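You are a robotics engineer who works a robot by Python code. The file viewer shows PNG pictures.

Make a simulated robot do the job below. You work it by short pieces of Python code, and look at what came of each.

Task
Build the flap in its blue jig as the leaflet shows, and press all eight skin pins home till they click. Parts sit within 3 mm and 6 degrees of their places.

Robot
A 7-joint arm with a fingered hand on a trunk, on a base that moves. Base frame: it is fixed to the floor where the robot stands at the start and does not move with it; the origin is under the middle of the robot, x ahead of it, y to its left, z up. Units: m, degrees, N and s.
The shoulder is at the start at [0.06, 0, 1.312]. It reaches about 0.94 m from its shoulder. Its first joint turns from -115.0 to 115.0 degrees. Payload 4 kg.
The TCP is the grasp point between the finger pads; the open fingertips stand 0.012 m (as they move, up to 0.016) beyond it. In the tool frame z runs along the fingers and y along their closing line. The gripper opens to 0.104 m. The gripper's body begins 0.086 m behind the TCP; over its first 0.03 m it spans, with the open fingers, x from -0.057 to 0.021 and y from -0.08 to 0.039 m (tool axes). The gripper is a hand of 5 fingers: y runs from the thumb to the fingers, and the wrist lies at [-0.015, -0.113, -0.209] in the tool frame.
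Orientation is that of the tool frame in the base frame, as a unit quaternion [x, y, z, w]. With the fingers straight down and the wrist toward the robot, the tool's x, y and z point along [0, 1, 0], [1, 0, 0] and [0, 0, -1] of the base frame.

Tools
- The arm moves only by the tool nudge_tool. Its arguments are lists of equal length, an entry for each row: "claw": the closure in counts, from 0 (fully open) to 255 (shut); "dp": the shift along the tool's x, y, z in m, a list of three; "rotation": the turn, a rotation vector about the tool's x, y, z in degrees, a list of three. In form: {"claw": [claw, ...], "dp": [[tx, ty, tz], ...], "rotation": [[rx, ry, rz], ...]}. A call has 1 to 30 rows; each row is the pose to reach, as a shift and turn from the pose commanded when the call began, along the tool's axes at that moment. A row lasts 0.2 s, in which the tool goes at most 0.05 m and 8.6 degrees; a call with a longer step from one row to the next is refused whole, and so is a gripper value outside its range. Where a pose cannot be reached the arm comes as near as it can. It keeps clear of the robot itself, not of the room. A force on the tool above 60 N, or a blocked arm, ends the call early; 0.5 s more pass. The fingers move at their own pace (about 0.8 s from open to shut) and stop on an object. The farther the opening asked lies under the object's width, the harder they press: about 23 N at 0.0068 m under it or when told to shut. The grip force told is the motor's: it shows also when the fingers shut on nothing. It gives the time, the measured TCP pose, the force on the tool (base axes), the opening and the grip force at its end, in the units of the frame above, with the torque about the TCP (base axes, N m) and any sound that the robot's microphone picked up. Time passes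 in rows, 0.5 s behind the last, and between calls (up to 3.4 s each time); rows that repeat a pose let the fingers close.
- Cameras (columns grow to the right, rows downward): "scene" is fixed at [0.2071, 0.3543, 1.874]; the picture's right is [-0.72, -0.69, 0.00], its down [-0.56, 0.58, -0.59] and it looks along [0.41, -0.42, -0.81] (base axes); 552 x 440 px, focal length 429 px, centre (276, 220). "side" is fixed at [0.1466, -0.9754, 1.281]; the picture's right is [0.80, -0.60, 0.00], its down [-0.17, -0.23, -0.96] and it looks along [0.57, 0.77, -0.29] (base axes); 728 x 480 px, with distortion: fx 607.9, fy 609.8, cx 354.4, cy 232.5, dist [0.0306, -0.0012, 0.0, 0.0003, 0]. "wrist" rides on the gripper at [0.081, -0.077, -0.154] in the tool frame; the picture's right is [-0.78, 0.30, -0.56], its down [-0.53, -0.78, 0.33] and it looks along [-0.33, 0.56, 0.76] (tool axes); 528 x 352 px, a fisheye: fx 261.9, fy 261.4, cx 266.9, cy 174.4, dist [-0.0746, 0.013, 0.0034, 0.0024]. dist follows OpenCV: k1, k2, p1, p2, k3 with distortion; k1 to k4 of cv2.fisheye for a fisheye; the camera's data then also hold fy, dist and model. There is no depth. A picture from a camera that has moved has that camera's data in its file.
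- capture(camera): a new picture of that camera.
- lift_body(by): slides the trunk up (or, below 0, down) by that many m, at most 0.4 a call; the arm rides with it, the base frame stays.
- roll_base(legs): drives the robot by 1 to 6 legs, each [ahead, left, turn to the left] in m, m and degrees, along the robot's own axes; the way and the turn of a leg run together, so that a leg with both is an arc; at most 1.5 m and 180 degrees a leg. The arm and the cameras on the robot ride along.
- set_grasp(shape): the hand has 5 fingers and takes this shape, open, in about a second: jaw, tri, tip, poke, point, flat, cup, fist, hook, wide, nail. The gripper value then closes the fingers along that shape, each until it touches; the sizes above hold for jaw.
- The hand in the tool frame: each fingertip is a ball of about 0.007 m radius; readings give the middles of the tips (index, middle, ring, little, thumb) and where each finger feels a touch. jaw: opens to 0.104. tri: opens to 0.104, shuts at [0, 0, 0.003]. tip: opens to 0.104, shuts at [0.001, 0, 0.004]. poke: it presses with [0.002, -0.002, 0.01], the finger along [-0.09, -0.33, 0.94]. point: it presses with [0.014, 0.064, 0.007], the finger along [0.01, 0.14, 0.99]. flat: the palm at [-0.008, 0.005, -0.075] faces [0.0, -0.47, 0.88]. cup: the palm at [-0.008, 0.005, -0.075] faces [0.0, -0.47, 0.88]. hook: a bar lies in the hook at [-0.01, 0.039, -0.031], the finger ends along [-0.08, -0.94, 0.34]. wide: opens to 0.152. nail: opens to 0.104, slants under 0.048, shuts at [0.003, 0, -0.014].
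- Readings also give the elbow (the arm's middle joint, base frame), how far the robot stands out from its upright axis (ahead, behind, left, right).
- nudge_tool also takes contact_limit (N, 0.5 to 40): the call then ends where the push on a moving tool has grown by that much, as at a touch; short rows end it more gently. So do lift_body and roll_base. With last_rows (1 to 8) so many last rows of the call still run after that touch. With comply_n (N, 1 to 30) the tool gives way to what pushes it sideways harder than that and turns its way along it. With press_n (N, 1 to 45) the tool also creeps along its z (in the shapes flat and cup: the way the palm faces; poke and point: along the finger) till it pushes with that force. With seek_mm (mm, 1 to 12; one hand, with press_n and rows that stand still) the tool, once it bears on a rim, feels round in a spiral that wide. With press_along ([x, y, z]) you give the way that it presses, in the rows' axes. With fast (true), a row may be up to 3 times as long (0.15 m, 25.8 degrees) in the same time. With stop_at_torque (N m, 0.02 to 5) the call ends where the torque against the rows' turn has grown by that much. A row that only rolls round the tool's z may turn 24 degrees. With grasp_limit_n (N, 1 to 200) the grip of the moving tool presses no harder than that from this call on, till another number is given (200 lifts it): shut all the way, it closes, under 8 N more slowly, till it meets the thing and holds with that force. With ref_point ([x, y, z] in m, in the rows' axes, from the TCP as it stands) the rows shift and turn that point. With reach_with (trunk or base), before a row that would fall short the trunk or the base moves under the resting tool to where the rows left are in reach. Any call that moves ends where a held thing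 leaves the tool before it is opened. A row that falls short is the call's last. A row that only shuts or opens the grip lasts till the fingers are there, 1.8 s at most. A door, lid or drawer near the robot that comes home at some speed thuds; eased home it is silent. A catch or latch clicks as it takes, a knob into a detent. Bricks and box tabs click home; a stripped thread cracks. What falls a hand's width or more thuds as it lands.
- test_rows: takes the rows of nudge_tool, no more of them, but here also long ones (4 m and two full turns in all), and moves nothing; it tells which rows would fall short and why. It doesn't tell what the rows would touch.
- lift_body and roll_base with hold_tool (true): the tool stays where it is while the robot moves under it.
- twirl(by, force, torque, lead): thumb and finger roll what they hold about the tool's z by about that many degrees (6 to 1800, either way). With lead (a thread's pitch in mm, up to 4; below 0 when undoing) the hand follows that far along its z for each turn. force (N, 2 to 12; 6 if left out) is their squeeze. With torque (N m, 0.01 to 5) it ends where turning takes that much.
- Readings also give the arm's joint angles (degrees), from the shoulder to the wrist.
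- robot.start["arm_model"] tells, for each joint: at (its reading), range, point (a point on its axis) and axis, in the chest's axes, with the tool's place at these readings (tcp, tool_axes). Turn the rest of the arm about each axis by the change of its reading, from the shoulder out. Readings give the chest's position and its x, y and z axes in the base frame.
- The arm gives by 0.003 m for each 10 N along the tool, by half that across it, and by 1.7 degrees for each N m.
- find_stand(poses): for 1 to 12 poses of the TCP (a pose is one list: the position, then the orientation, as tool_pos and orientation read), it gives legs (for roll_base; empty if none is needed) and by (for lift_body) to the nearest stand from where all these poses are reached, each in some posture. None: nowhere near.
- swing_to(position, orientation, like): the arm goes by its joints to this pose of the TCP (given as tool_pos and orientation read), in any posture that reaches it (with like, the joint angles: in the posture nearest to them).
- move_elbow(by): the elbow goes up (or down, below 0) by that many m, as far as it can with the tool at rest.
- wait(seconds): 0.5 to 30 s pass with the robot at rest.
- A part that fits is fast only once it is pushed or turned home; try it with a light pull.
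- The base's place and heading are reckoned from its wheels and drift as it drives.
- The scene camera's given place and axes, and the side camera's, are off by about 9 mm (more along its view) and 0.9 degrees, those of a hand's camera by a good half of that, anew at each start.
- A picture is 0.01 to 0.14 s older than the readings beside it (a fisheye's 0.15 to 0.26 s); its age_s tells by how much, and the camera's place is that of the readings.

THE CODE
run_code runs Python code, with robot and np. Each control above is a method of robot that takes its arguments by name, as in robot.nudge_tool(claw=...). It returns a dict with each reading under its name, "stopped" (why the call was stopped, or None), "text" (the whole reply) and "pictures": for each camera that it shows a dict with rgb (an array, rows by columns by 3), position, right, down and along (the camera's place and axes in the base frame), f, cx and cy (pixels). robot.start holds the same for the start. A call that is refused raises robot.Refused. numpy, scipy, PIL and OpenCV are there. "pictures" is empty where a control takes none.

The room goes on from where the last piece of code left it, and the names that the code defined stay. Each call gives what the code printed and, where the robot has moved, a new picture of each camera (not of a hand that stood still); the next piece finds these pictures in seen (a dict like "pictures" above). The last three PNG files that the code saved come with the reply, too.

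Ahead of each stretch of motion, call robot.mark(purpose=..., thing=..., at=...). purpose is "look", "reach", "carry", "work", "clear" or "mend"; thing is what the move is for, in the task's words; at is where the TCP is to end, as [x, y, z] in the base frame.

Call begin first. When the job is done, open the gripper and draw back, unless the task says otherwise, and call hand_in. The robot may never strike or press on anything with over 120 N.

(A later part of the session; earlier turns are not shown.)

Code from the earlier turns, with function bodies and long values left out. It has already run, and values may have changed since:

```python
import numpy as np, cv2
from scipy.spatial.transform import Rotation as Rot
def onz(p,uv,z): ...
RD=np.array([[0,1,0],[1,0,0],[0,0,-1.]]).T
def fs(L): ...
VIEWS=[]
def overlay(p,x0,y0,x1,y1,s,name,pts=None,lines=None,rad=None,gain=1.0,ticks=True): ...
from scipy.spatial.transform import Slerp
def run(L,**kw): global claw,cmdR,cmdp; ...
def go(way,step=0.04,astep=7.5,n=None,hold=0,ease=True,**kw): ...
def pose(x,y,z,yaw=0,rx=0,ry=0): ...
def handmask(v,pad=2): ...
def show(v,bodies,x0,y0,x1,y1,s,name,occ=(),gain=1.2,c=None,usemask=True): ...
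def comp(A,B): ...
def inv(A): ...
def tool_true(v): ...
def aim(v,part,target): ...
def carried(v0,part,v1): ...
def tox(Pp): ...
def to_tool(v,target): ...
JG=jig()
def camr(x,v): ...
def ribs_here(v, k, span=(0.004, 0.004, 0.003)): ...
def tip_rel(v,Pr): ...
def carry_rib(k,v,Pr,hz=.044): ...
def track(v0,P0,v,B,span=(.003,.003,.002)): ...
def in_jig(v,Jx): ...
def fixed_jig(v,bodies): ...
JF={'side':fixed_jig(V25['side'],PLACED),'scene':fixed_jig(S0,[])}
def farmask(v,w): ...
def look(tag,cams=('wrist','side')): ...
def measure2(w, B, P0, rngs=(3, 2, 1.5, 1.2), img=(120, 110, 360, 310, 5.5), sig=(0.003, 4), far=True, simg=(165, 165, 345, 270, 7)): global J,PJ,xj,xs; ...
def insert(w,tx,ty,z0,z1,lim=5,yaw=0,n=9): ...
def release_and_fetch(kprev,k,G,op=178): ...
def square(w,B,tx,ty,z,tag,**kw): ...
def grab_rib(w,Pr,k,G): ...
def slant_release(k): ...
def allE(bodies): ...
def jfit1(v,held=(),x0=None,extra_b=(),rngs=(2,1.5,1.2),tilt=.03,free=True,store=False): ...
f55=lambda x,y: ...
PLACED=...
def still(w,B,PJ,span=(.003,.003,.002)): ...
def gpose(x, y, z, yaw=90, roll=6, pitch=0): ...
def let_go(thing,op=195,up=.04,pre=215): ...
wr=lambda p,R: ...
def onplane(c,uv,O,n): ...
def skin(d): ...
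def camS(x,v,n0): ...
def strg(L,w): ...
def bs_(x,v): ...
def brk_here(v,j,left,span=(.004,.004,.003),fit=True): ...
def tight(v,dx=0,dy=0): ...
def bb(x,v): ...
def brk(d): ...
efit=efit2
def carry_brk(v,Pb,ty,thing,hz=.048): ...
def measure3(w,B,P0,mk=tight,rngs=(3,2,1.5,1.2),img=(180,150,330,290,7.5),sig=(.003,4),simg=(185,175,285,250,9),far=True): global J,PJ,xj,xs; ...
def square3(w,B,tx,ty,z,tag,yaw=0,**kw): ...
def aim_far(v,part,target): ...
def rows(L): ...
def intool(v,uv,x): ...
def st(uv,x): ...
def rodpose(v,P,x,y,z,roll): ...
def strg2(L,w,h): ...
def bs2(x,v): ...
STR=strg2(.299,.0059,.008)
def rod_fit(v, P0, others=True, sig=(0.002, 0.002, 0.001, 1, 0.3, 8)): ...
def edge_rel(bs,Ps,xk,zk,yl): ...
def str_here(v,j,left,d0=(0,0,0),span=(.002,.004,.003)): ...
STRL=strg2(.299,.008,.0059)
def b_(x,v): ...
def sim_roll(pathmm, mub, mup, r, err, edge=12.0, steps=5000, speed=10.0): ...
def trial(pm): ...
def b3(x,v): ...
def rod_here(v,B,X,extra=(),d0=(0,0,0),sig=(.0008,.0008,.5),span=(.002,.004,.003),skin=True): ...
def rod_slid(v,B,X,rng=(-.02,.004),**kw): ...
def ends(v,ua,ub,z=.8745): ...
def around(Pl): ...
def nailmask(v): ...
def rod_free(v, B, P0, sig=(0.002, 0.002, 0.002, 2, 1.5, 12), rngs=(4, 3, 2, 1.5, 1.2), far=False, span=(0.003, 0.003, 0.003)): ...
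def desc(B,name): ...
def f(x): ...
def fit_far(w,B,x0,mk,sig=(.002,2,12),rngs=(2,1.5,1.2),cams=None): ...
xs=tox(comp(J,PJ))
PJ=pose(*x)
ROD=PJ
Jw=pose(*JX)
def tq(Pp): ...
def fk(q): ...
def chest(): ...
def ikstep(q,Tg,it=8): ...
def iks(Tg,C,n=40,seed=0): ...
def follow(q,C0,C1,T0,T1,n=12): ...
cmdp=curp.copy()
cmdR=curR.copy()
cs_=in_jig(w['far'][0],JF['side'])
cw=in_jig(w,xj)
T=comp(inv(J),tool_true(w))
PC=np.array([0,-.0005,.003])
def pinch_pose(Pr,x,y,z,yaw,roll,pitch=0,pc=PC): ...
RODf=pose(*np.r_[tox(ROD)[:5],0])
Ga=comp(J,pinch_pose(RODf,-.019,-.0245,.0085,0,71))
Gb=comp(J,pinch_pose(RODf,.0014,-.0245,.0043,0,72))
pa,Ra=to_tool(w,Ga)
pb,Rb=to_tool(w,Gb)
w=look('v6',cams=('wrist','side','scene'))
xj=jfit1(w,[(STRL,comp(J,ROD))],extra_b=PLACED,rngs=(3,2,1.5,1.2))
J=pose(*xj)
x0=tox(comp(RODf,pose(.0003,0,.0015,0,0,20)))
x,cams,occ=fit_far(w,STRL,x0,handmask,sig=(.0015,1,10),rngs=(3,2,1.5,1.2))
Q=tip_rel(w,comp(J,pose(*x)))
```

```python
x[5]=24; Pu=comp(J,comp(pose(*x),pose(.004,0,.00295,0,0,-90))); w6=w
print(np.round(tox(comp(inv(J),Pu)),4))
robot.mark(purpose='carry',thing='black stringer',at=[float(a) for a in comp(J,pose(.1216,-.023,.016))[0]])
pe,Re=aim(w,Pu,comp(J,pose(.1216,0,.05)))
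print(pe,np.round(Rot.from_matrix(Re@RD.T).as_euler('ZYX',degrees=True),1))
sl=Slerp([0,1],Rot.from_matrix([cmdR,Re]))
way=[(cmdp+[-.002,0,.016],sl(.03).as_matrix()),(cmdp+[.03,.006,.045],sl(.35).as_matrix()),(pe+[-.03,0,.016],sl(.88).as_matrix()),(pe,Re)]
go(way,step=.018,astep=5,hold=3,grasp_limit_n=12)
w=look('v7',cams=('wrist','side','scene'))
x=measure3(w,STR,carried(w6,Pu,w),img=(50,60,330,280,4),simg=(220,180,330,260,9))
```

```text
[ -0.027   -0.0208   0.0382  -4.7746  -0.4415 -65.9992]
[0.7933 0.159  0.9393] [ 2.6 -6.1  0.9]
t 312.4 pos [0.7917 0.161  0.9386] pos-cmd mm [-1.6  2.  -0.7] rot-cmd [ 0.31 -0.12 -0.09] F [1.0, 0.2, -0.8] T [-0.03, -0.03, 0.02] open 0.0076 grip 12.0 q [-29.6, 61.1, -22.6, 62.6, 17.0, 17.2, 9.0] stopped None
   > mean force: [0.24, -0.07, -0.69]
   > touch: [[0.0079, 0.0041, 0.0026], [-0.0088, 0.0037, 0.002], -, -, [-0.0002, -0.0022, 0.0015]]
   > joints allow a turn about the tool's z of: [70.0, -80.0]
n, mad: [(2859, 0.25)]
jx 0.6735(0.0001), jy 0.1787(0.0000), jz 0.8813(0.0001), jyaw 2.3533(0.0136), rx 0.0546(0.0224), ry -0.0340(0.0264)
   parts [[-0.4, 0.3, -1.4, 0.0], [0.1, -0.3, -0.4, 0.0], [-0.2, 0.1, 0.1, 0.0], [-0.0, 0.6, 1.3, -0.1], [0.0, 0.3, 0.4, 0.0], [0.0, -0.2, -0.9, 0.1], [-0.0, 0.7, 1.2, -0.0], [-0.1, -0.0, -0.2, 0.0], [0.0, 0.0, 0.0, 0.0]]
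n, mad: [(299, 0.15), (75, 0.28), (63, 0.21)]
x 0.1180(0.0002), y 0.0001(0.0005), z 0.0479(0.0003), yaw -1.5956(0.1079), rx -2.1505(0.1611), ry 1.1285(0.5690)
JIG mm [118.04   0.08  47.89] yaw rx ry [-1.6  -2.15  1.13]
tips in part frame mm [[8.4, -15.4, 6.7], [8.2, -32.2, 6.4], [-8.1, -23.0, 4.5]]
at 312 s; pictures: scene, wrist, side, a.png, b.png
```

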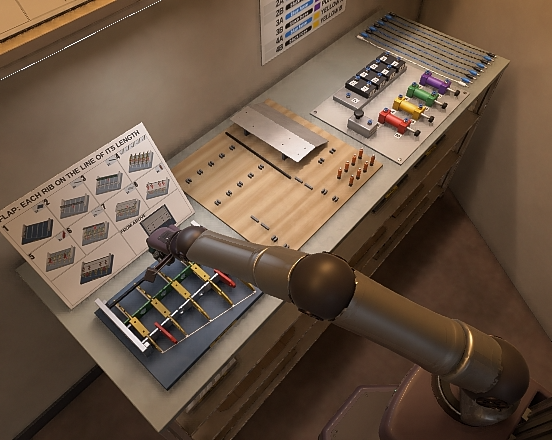

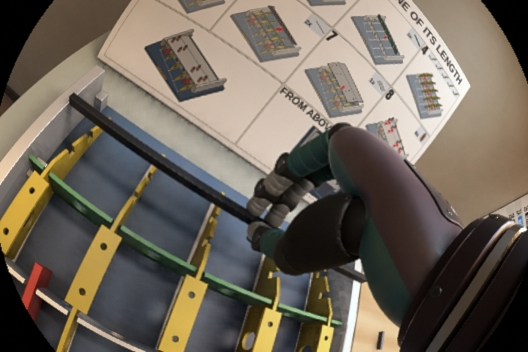

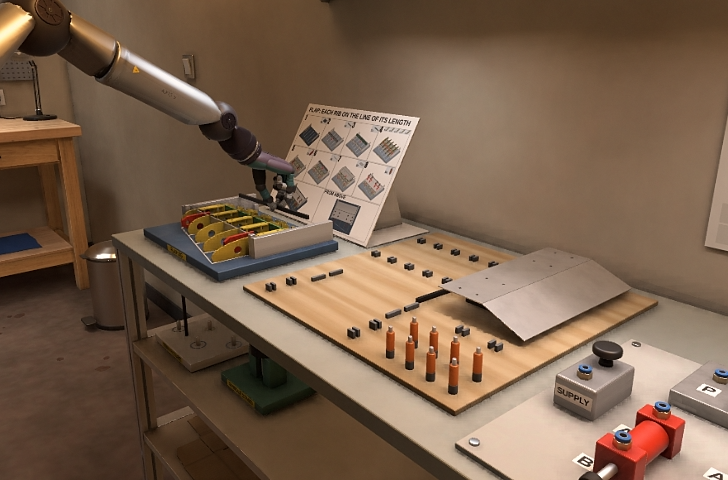

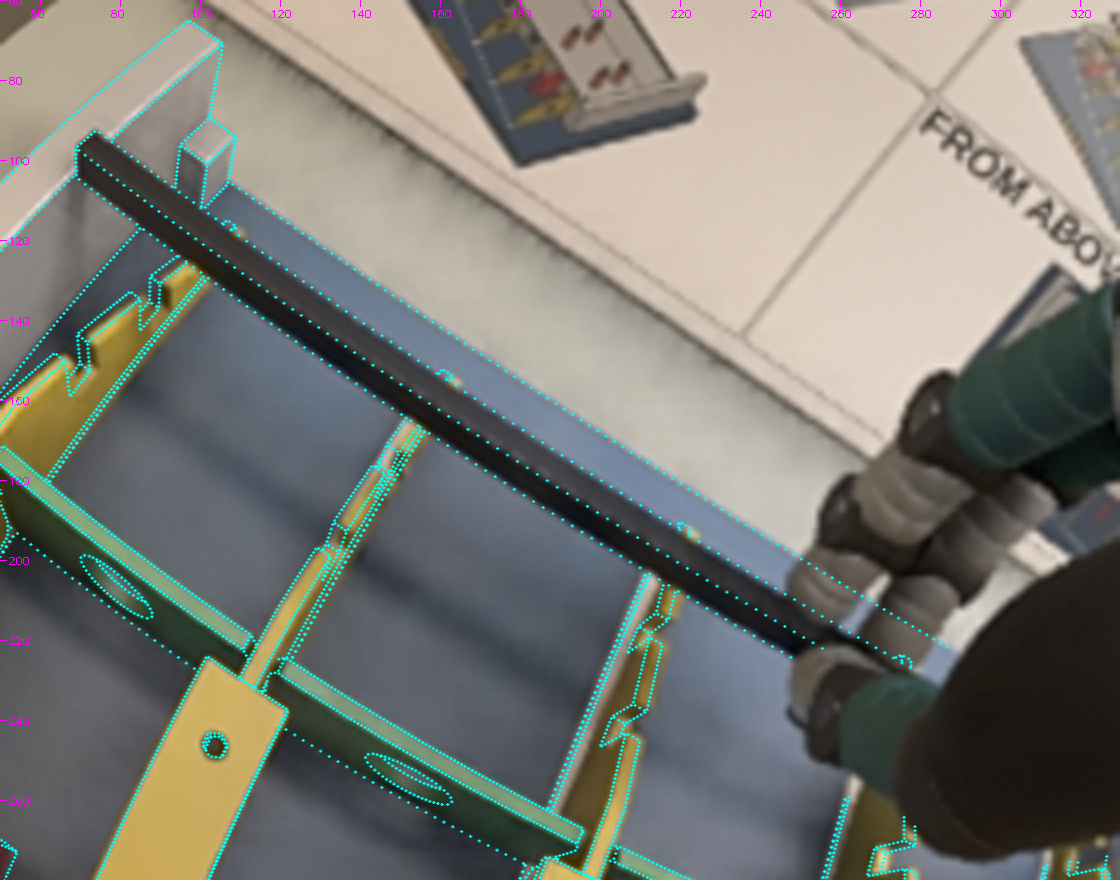

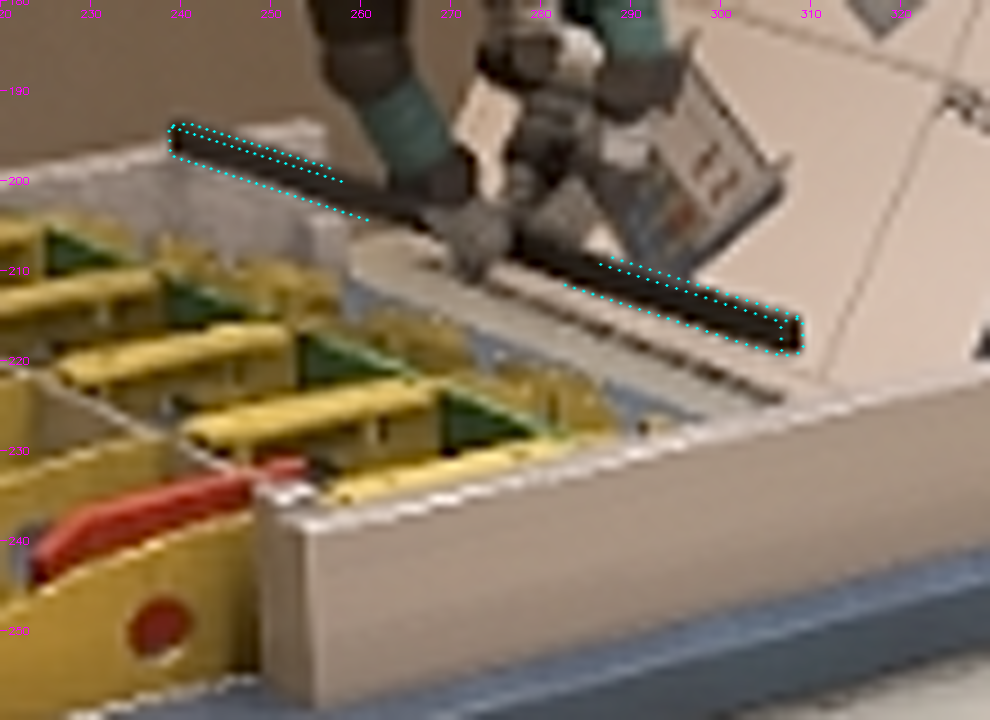

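```python
KW=dict(img=(50,60,330,280,4),simg=(220,180,330,260,9))
def sq(w,B,tx,ty,z,tag,yaw=0,rx=0,ry=None,lim=None,step=.006,**kw):
    x_=tox(PJ); ry=x_[5]*.3 if ry is None else ry
    p,R=aim(w,pose(*xs),comp(J,pose(tx,ty,z,yaw,rx,ry)))
    go([(p,R)],step=step,astep=2,hold=3,**({'contact_limit':lim} if lim else {}))
    v=look(tag,cams=('wrist','side','scene')); x=measure3(v,B,carried(w,pose(*xs),v),**kw); return v,x
w,x=sq(w,STR,.1216,0,.045,'v8',**KW)
```

```text
t 313.6 pos [0.7952 0.1607 0.9343] pos-cmd mm [-2.2  1.9 -1.2] rot-cmd [ 0.01 -0.01 -0.02] F [0.0, -0.3, 0.1] T [0.01, -0.01, 0.02] open 0.0077 grip 12.0 q [-25.9, 60.9, -17.4, 62.6, 17.4, 14.9, 5.1] stopped None
   > mean force: [0.25, 0.38, 0.13]
   > touch: [[0.008, 0.0038, 0.0012], [-0.01, 0.0038, 0.0015], -, -, [-0.0002, -0.0011, 0.0018]]
   > joints allow a turn about the tool's z of: [70.0, -80.0]
n, mad: [(2755, 0.23)]
jx 0.6734(0.0001), jy 0.1770(0.0000), jz 0.8819(0.0001), jyaw 2.3443(0.0137), rx 0.0235(0.0223), ry -0.0143(0.0263)
   parts [[-0.3, 0.2, -1.4, 0.0], [0.1, -0.3, -0.4, 0.0], [-0.1, 0.2, 0.0, 0.0], [-0.0, -0.6, -0.5, 0.1], [0.1, 0.3, 0.6, 0.0], [0.0, -0.2, -0.9, 0.0], [0.0, 0.8, 1.4, -0.0], [-0.2, 0.0, -0.4, 0.0], [0.0, 0.0, 0.0, 0.0]]
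n, mad: [(293, 0.15), (92, 0.25), (71, 0.19)]
x 0.1214(0.0002), y -0.0001(0.0005), z 0.0451(0.0003), yaw 1.6473(0.1030), rx 0.7440(0.1578), ry 0.3248(0.5587)
JIG mm [121.4   -0.12  45.14] yaw rx ry [1.65 0.74 0.32]
tips in part frame mm [[8.0, -14.5, 5.9], [8.1, -32.1, 6.4], [-7.9, -22.5, 4.4]]
at 314 s; pictures: scene, wrist, side, a.png, b.png
```

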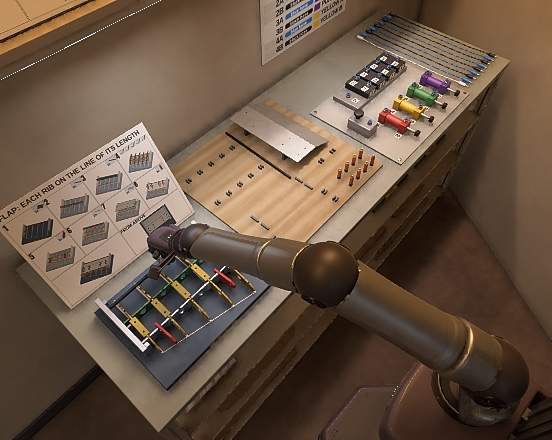

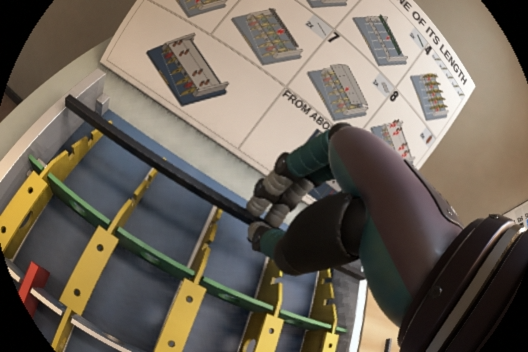

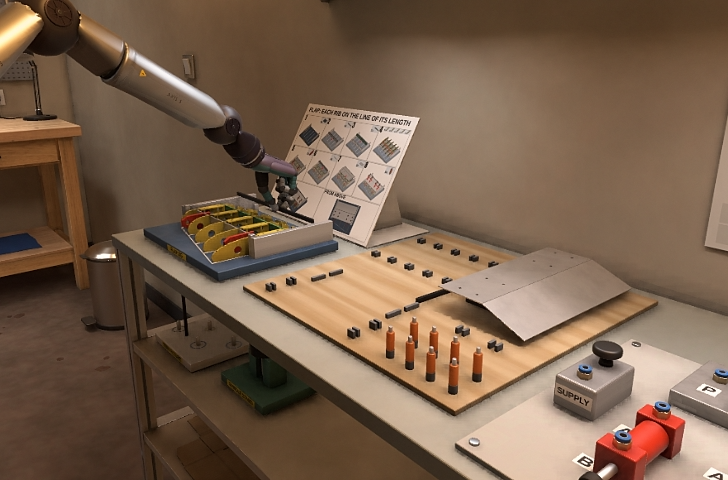

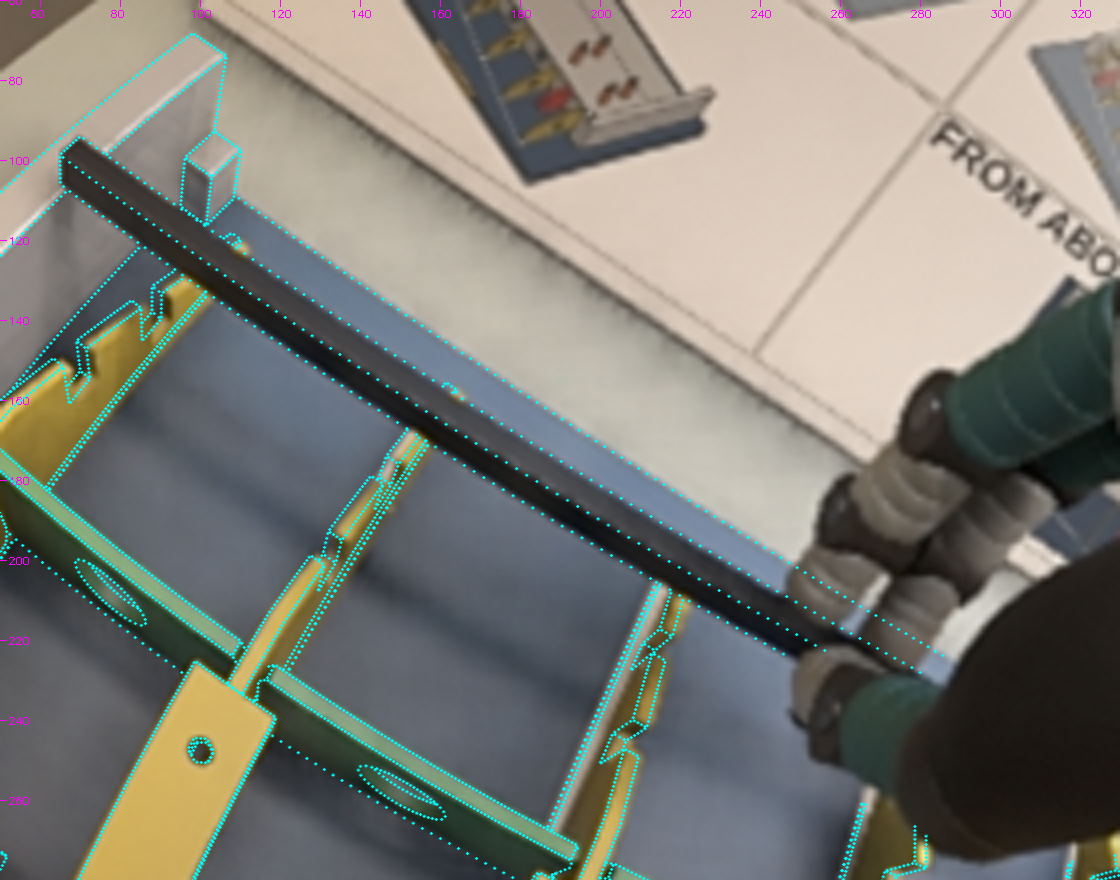

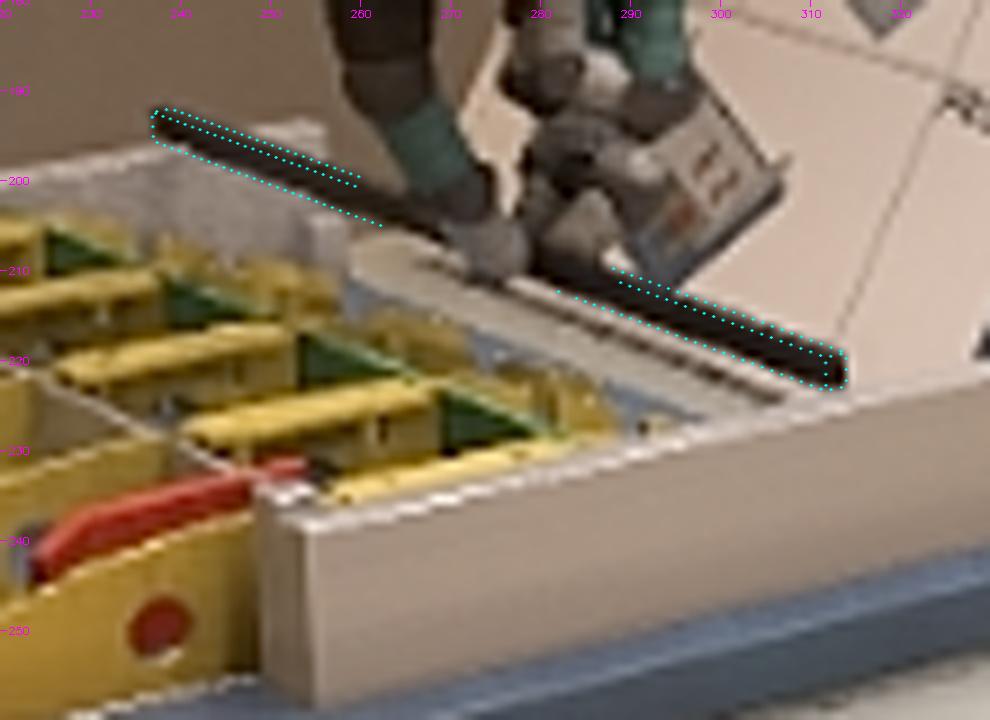

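```python
p1,R=aim(w,pose(*xs),comp(J,pose(.1216,0,.0435,0,0,.3))); 
go([(p1,R),(p1-[0,0,.0085],R)],step=.003,astep=1.2,hold=3,ease=False,contact_limit=3)
v=look('v9',cams=('wrist','side','scene')); x=measure3(v,STR,carried(w,pose(*xs),v),**KW); w=v
```

```text
t 315.6 pos [0.7984 0.1601 0.9249] pos-cmd mm [ 1.5  1.1 -0.8] rot-cmd [0.02 0.23 0.2 ] F [-0.2, 0.4, -0.1] T [-0.01, 0.0, -0.04] open 0.0077 grip 11.8 q [-27.9, 62.6, -20.5, 61.7, 17.5, 15.2, 8.0] stopped None
   > mean force: [0.25, 0.84, -0.09]
   > touch: [[0.0079, 0.004, 0.0013], [-0.009, 0.004, 0.0018], -, -, [-0.0001, -0.0022, 0.0016]]
   > joints allow a turn about the tool's z of: [70.0, -80.0]
n, mad: [(2703, 0.24)]
jx 0.6742(0.0001), jy 0.1783(0.0000), jz 0.8808(0.0001), jyaw 2.3659(0.0136), rx 0.0732(0.0222), ry -0.0237(0.0262)
   parts [[-0.3, 0.2, -1.4, 0.0], [0.1, -0.3, -0.5, 0.0], [-0.1, 0.1, 0.0, 0.0], [-0.1, -0.6, -0.6, 0.1], [-0.0, -0.3, 0.9, -0.0], [0.0, -0.1, -1.3, 0.0], [0.1, -0.6, -0.7, 0.0], [-0.1, 0.1, -0.6, 0.0], [0.0, 0.0, 0.0, 0.0]]
n, mad: [(289, 0.12), (73, 0.33), (66, 0.17)]
x 0.1268(0.0002), y 0.0009(0.0005), z 0.0291(0.0004), yaw 1.6614(0.1496), rx 2.0408(0.2278), ry 0.6560(0.5935)
JIG mm [126.76   0.9   29.11] yaw rx ry [1.66 2.04 0.66]
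tips in part frame mm [[4.1, -16.1, 13.1], [3.6, -33.1, 13.5], [-12.1, -23.2, 11.1]]
at 316 s; pictures: scene, wrist, side, a.png, b.png
```

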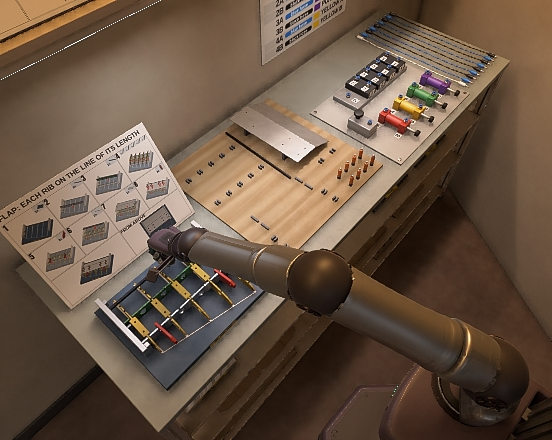

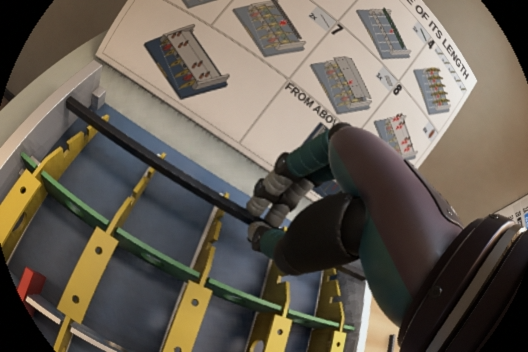

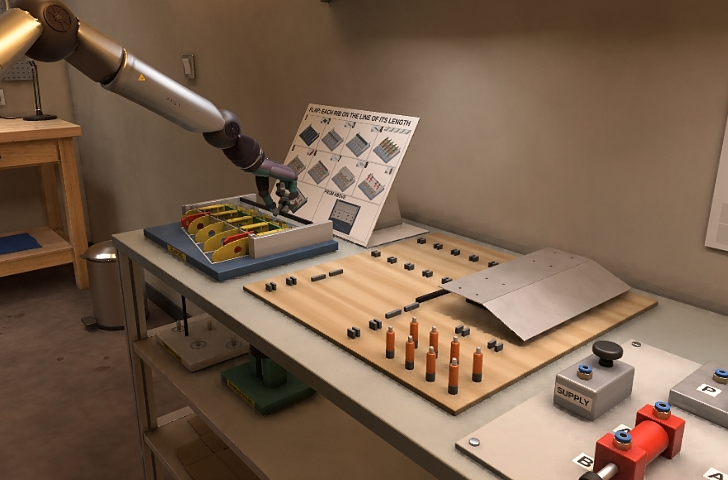

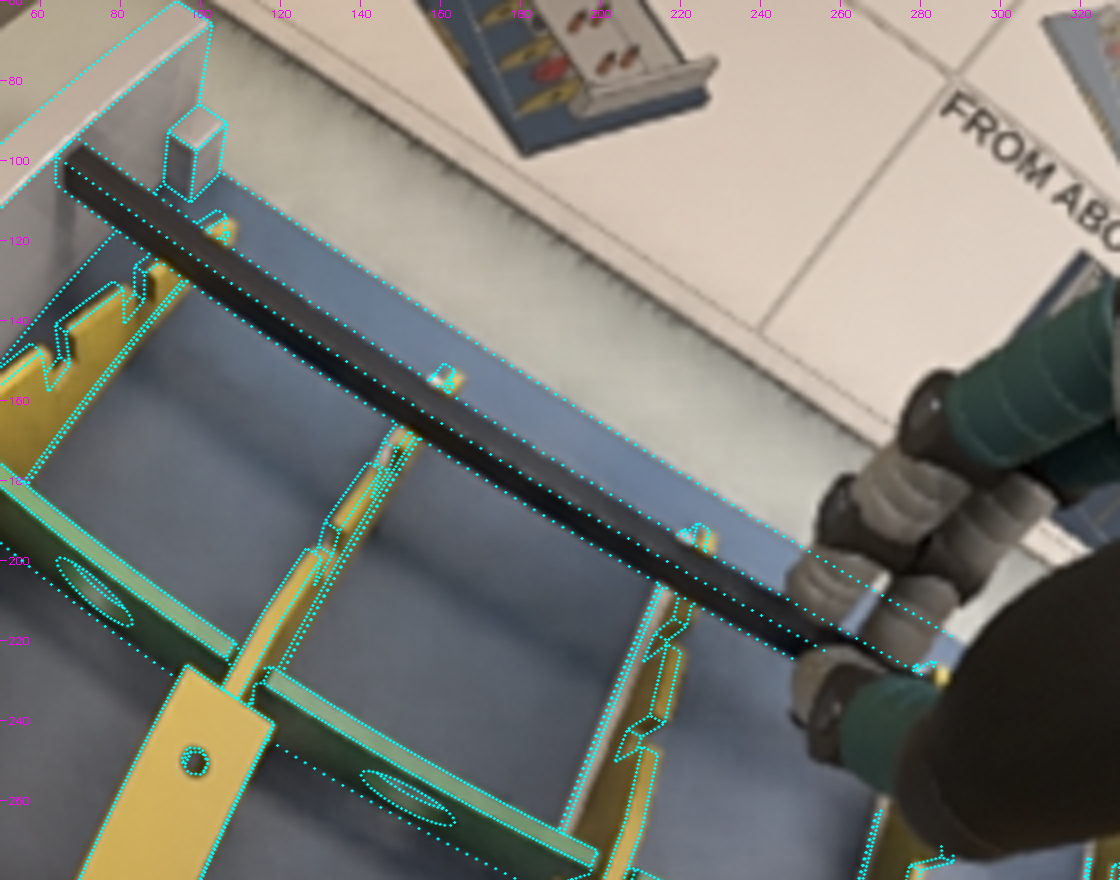

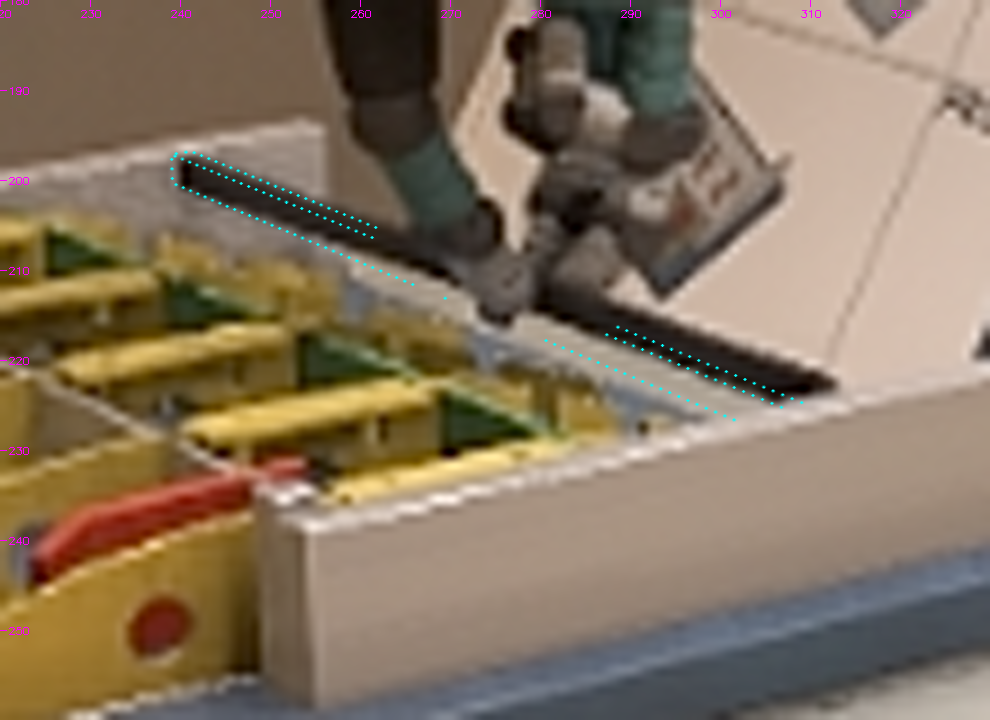

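```python
def rod_meas(v,w,Pw,d,img=True,sig=(.0006,.0008,.0006,1.5,1.5,2),rngs=(2.5,2,1.5,1.2),B=None,mk=tight,crop=(50,60,330,280,4),scrop=(220,180,330,260,9)):
    # rod in the jig frame; turns about the pinch point (d along the rod)
    global xs,xj,J,PJ
    B=B or STR; P0=carried(w,Pw,v); v.pop('mask',None)
    xj=jfit1(v,[(B,P0)],extra_b=PLACED,rngs=(3,2,1.5,1.2)); J=pose(*xj); v['mask']=mk(v)
    vs=[v]+v['far']; cams=[in_jig(v,xj)]+[in_jig(f,JF[f['cam']]) for f in vs[1:]]
    cam=lambda x,u:cams[[i for i,a in enumerate(vs) if a is u][0]]; occ=[(JG,pose(0,0,0))]+PLACED
    C=comp(comp(inv(J),P0),pose(0,d,.004)); f=lambda x:comp(comp(C,pose(*x)),pose(0,-d,-.004))
    x=efit(vs,lambda x,u:[(B,f(x))],np.zeros(6),list(sig),cam=cam,occ=lambda x:occ,rngs=rngs,names='x y z yaw rx ry')
    PJ=f(x); xs=tox(comp(J,PJ)); X=tox(PJ); print('JIG mm',np.round(X[:3]*1e3,2),'yaw rx ry',np.round(X[3:],2),'at ribs +-130',np.round((PJ[0]+np.array([[0,.13,0],[0,-.13,0]])@PJ[1].T)*1e3,1).tolist()); tip_rel(v,pose(*xs))
    if img:
        show(v,[(B,PJ)]+occ,*crop,'a.png',c=cams[0]); show(vs[1],[(B,PJ)],*scrop,'b.png',c=cams[1],occ=occ,gain=1.3)
    return X
w8=[u for u in VIEWS if u['tag']=='v8' and u['cam']=='wrist'][0]
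P8=comp(pose(*w8['jig']),pose(.1214,-.0001,.04514,1.65,.74,.32))
x=rod_meas(w,w8,P8,-.023)
```

```text
Traceback (most recent call last):
  File "code174", line 15, in <module>
    P8=comp(pose(*w8['jig']),pose(.1214,-.0001,.04514,1.65,.74,.32))
                  ~~^^^^^^^
KeyError: 'jig'
at 316 s; pictures: none, as the robot has not moved
```

```python
print([(u['tag'],u['cam'],'jig' in u) for u in VIEWS[-8:]])
w8=[u for u in VIEWS if u['tag']=='v8' and u['cam']=='wrist' and 'jig' in u][-1]
P8=comp(pose(*w8['jig']),pose(.1214,-.0001,.04514,1.65,.74,.32))
x=rod_meas(w,w8,P8,-.023)
```

```text
[('v7', 'side', False), ('v7', 'scene', False), ('v8', 'wrist', True), ('v8', 'side', False), ('v8', 'scene', False), ('v9', 'wrist', True), ('v9', 'side', False), ('v9', 'scene', False)]
n, mad: [(2783, 0.25)]
jx 0.6742(0.0001), jy 0.1784(0.0000), jz 0.8807(0.0001), jyaw 2.3682(0.0136), rx 0.0646(0.0222), ry -0.0228(0.0262)
   parts [[-0.3, 0.2, -1.4, 0.0], [0.1, -0.3, -0.5, 0.0], [-0.1, 0.1, 0.1, 0.0], [-0.1, -0.6, -0.6, 0.1], [-0.1, -0.9, 0.1, -0.1], [-0.0, -0.1, -1.3, 0.0], [0.0, 0.8, 1.4, -0.0], [-0.1, 0.1, -0.5, 0.0], [0.0, 0.0, 0.0, 0.0]]
n, mad: [(293, 0.17), (79, 0.15), (66, 0.17)]
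x -0.0002(0.0002), y 0.0013(0.0005), z 0.0004(0.0003), yaw -0.2198(0.0985), rx -0.7380(0.1512), ry -0.3405(0.5516)
JIG mm [123.18   0.69  35.2 ] yaw rx ry [-0.04 -0.76  0.12] at ribs +-130 [[123.3, 130.7, 33.5], [123.1, -129.3, 36.9]]
tips in part frame mm [[8.2, -16.4, 6.2], [8.3, -33.4, 5.8], [-7.7, -23.8, 4.0]]
at 316 s; pictures: a.png, b.png
```

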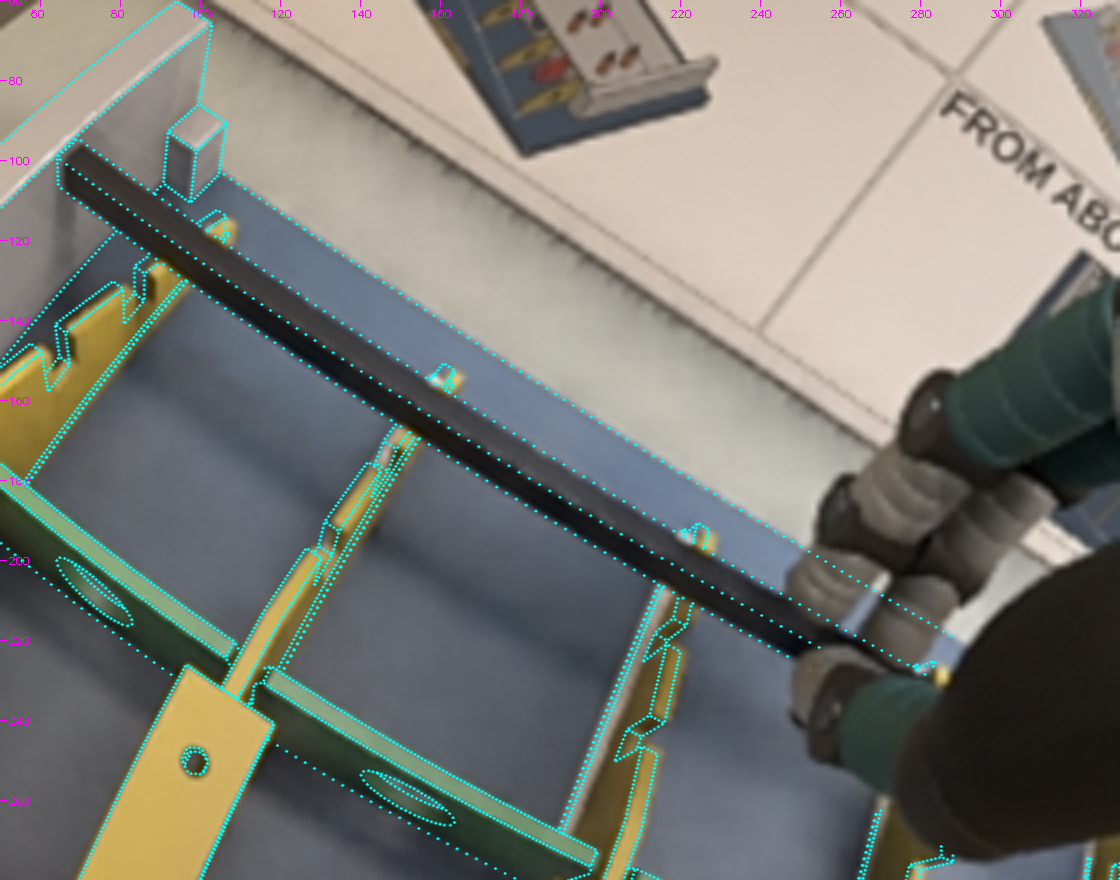

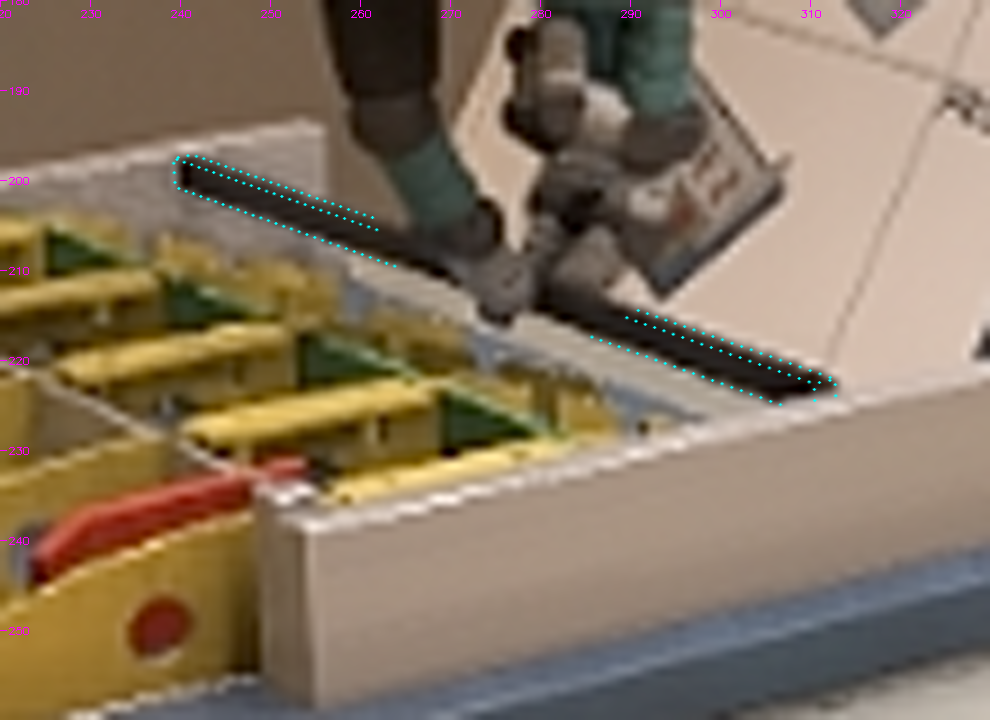

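```python
def sq(w,tx,ty,z,tag,d,yaw=0,rx=0,ry=None,lim=3,step=.004,**kw):
    x_=tox(PJ); ry=x_[5] if ry is None else ry; Pw=pose(*xs)
    p,R=aim(w,Pw,comp(J,pose(tx,ty,z,yaw,rx,ry)))
    go([(p,R)],step=step,astep=1.5,hold=3,ease=False,contact_limit=lim)
    v=look(tag,cams=('wrist','side','scene')); x=rod_meas(v,w,Pw,d,**kw); return v,x
w,x=sq(w,.1218,.0003,.0232,'v10',-.023,rx=.1)
```

```text
t 317.1 pos [0.7953 0.1598 0.9125] pos-cmd mm [-0.3  1.4 -0.8] rot-cmd [-0.02 -0.11  0.13] F [0.4, 0.9, -0.6] T [0.0, 0.01, -0.03] open 0.0073 grip 12.2 q [-27.2, 63.2, -19.0, 62.7, 17.8, 12.9, 7.5] stopped None
   > mean force: [-0.45, 0.0, -0.55]
   > touch: [[0.0079, 0.0037, 0.0017], [-0.0091, 0.005, 0.0022], -, -, [0.0003, -0.0021, 0.0017]]
   > joints allow a turn about the tool's z of: [70.0, -80.0]
n, mad: [(2731, 0.25)]
jx 0.6747(0.0001), jy 0.1789(0.0000), jz 0.8819(0.0001), jyaw 2.3383(0.0133), rx 0.0493(0.0219), ry 0.0031(0.0255)
   parts [[-0.3, 0.2, -1.4, 0.0], [0.2, -0.3, -0.4, 0.0], [-0.1, 0.2, 0.0, 0.0], [-0.0, 0.2, 0.8, -0.0], [0.1, 0.1, 1.1, -0.0], [0.0, -0.2, -1.2, 0.1], [0.1, 0.8, 1.4, -0.0], [-0.1, 0.1, -0.7, 0.0], [0.0, 0.0, 0.0, 0.0]]
n, mad: [(293, 0.14), (69, 0.2), (68, 0.14)]
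x 0.0002(0.0002), y 0.0000(0.0004), z -0.0003(0.0003), yaw -0.1926(0.1294), rx 0.1260(0.2001), ry 0.1466(0.5593)
JIG mm [121.33   0.97  23.17] yaw rx ry [-0.28  0.12  0.03] at ribs +-130 [[122.0, 131.0, 23.4], [120.7, -129.0, 22.9]]
tips in part frame mm [[7.8, -16.5, 6.4], [8.2, -33.4, 6.2], [-7.9, -23.8, 4.3]]
at 317 s; pictures: scene, wrist, side, a.png, b.png
```

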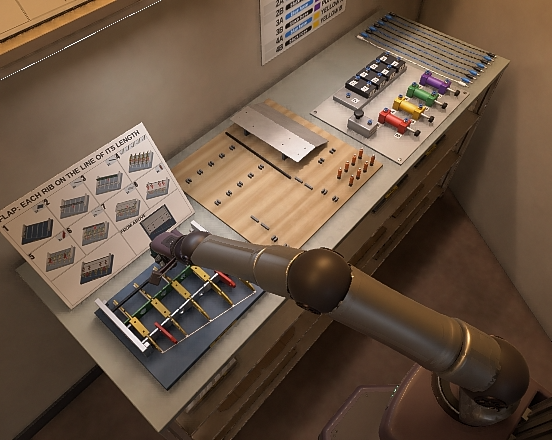

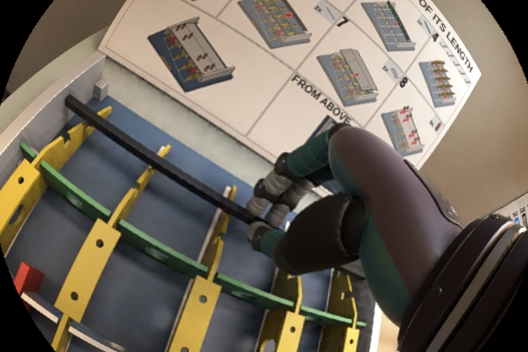

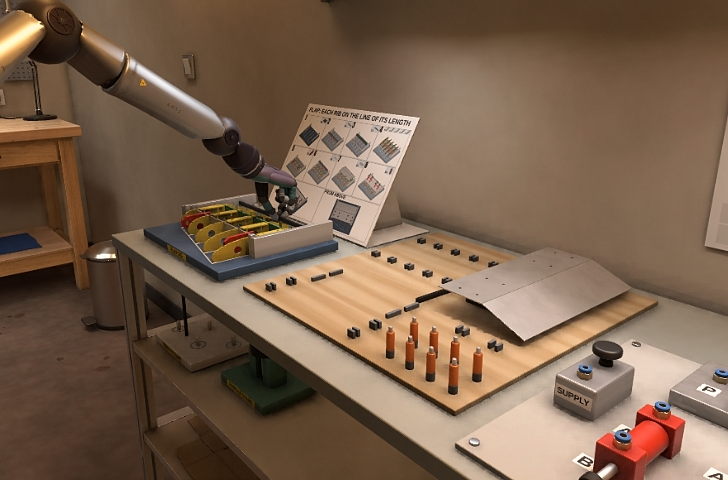

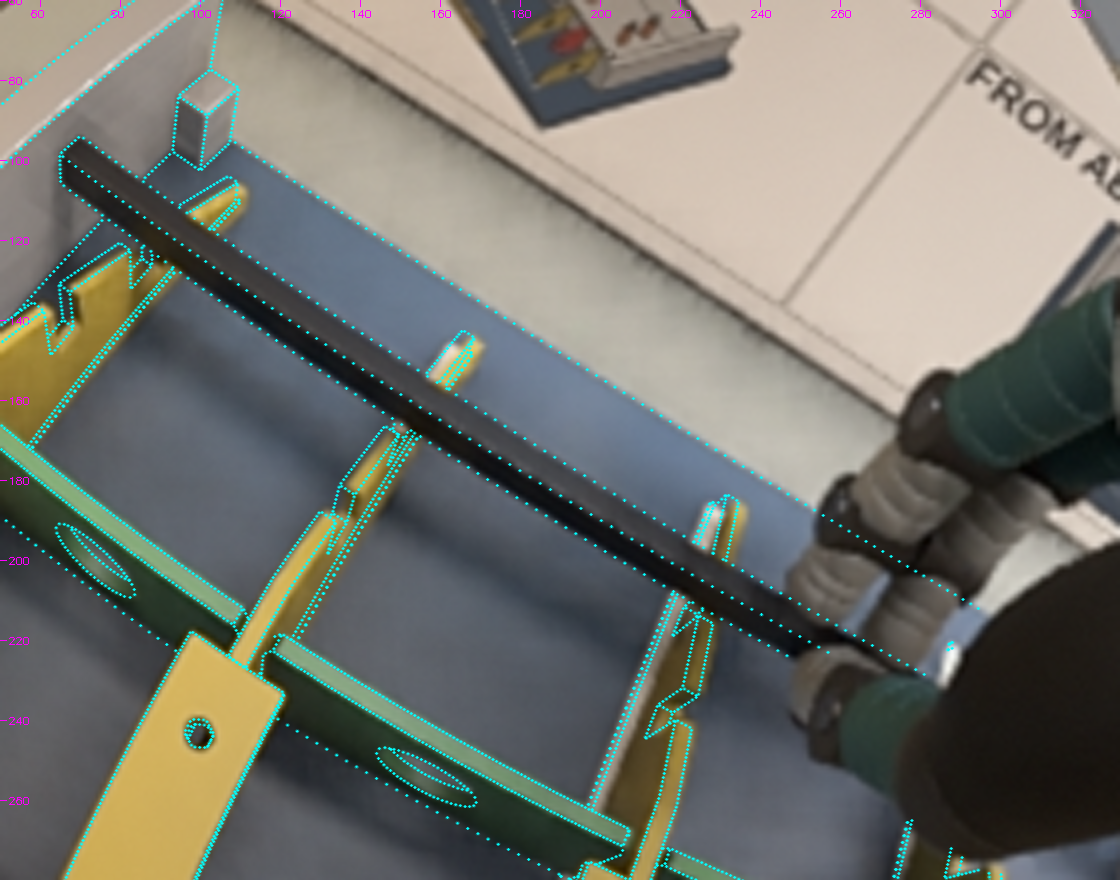

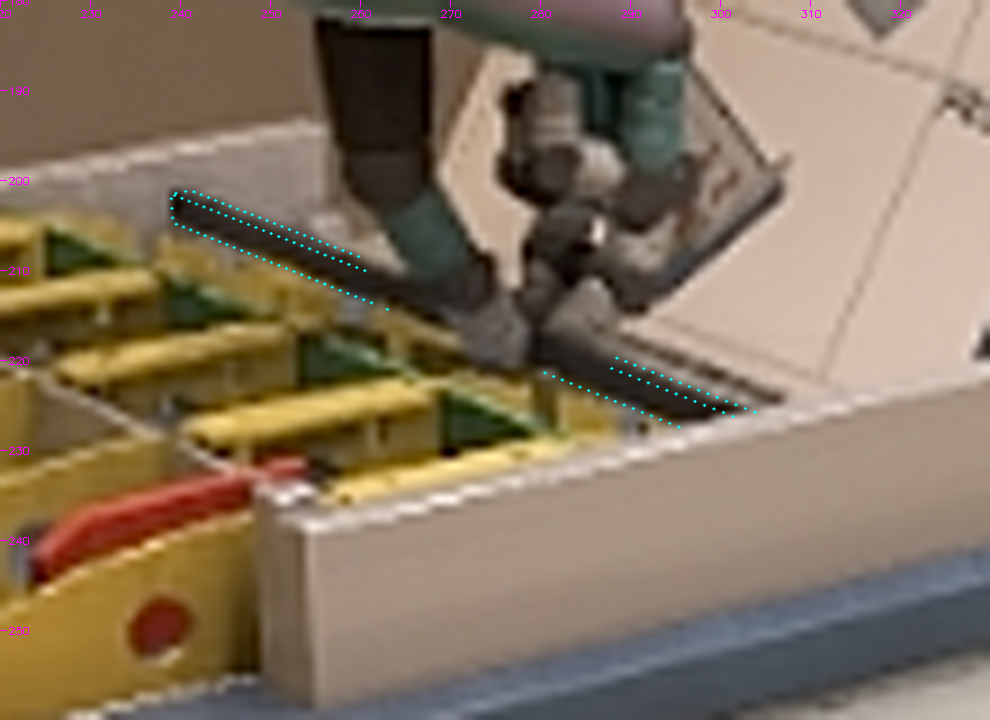

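```python
Pw=pose(*xs); p1,R=aim(w,Pw,comp(J,pose(.1219,.0005,.0215,0.05,0.05,tox(PJ)[5])))
r=go([(p1,R),(p1-[0,0,.0125],R)],step=.002,astep=1,hold=2,ease=False,contact_limit=3)
v=look('v11',cams=('wrist','side','scene')); x=rod_meas(v,w,Pw,-.023); w=v
```

```text
t 319.3 pos [0.7955 0.1599 0.8994] pos-cmd mm [-0.8  1.9  0.2] rot-cmd [0.02 0.04 0.29] F [0.0, 2.3, 0.5] T [0.0, 0.02, 0.02] open 0.0074 grip 11.7 q [-26.2, 64.6, -17.7, 62.2, 17.7, 11.7, 6.5] stopped None
   > mean force: [-0.3, 2.07, 0.34]
   > touch: [[0.0079, 0.004, 0.0025], [-0.0085, 0.0033, 0.0017], -, -, [-0.0005, -0.0018, 0.0021]]
   > joints allow a turn about the tool's z of: [70.0, -80.0]
n, mad: [(2599, 0.26)]
jx 0.6734(0.0001), jy 0.1777(0.0000), jz 0.8808(0.0001), jyaw 2.3926(0.0135), rx -0.0037(0.0241), ry -0.0196(0.0253)
   parts [[-0.2, 0.2, -1.1, 0.0], [0.1, -0.2, -0.4, 0.1], [-0.2, -0.0, -0.0, 0.0], [-0.1, -0.4, -0.6, 0.1], [-0.1, -0.3, 0.8, -0.1], [0.0, 0.2, -1.3, -0.1], [-0.1, -0.6, -0.5, 0.0], [0.1, 0.2, -0.9, 0.0], [0.0, 0.0, 0.0, 0.0]]
n, mad: [(248, 0.13), (20, 0.6), (64, 0.07)]
x 0.0002(0.0003), y -0.0001(0.0006), z -0.0002(0.0005), yaw -0.5506(0.2088), rx -1.3193(0.3240), ry 0.4453(0.7157)
JIG mm [122.69   0.58   8.87] yaw rx ry [-0.25 -1.1   0.51] at ribs +-130 [[123.2, 130.6, 6.4], [122.1, -129.4, 11.4]]
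tips in part frame mm [[7.2, -15.9, 6.4], [8.1, -33.3, 6.2], [-8.0, -23.9, 4.4]]
at 319 s; pictures: scene, wrist, side, a.png, b.png
```

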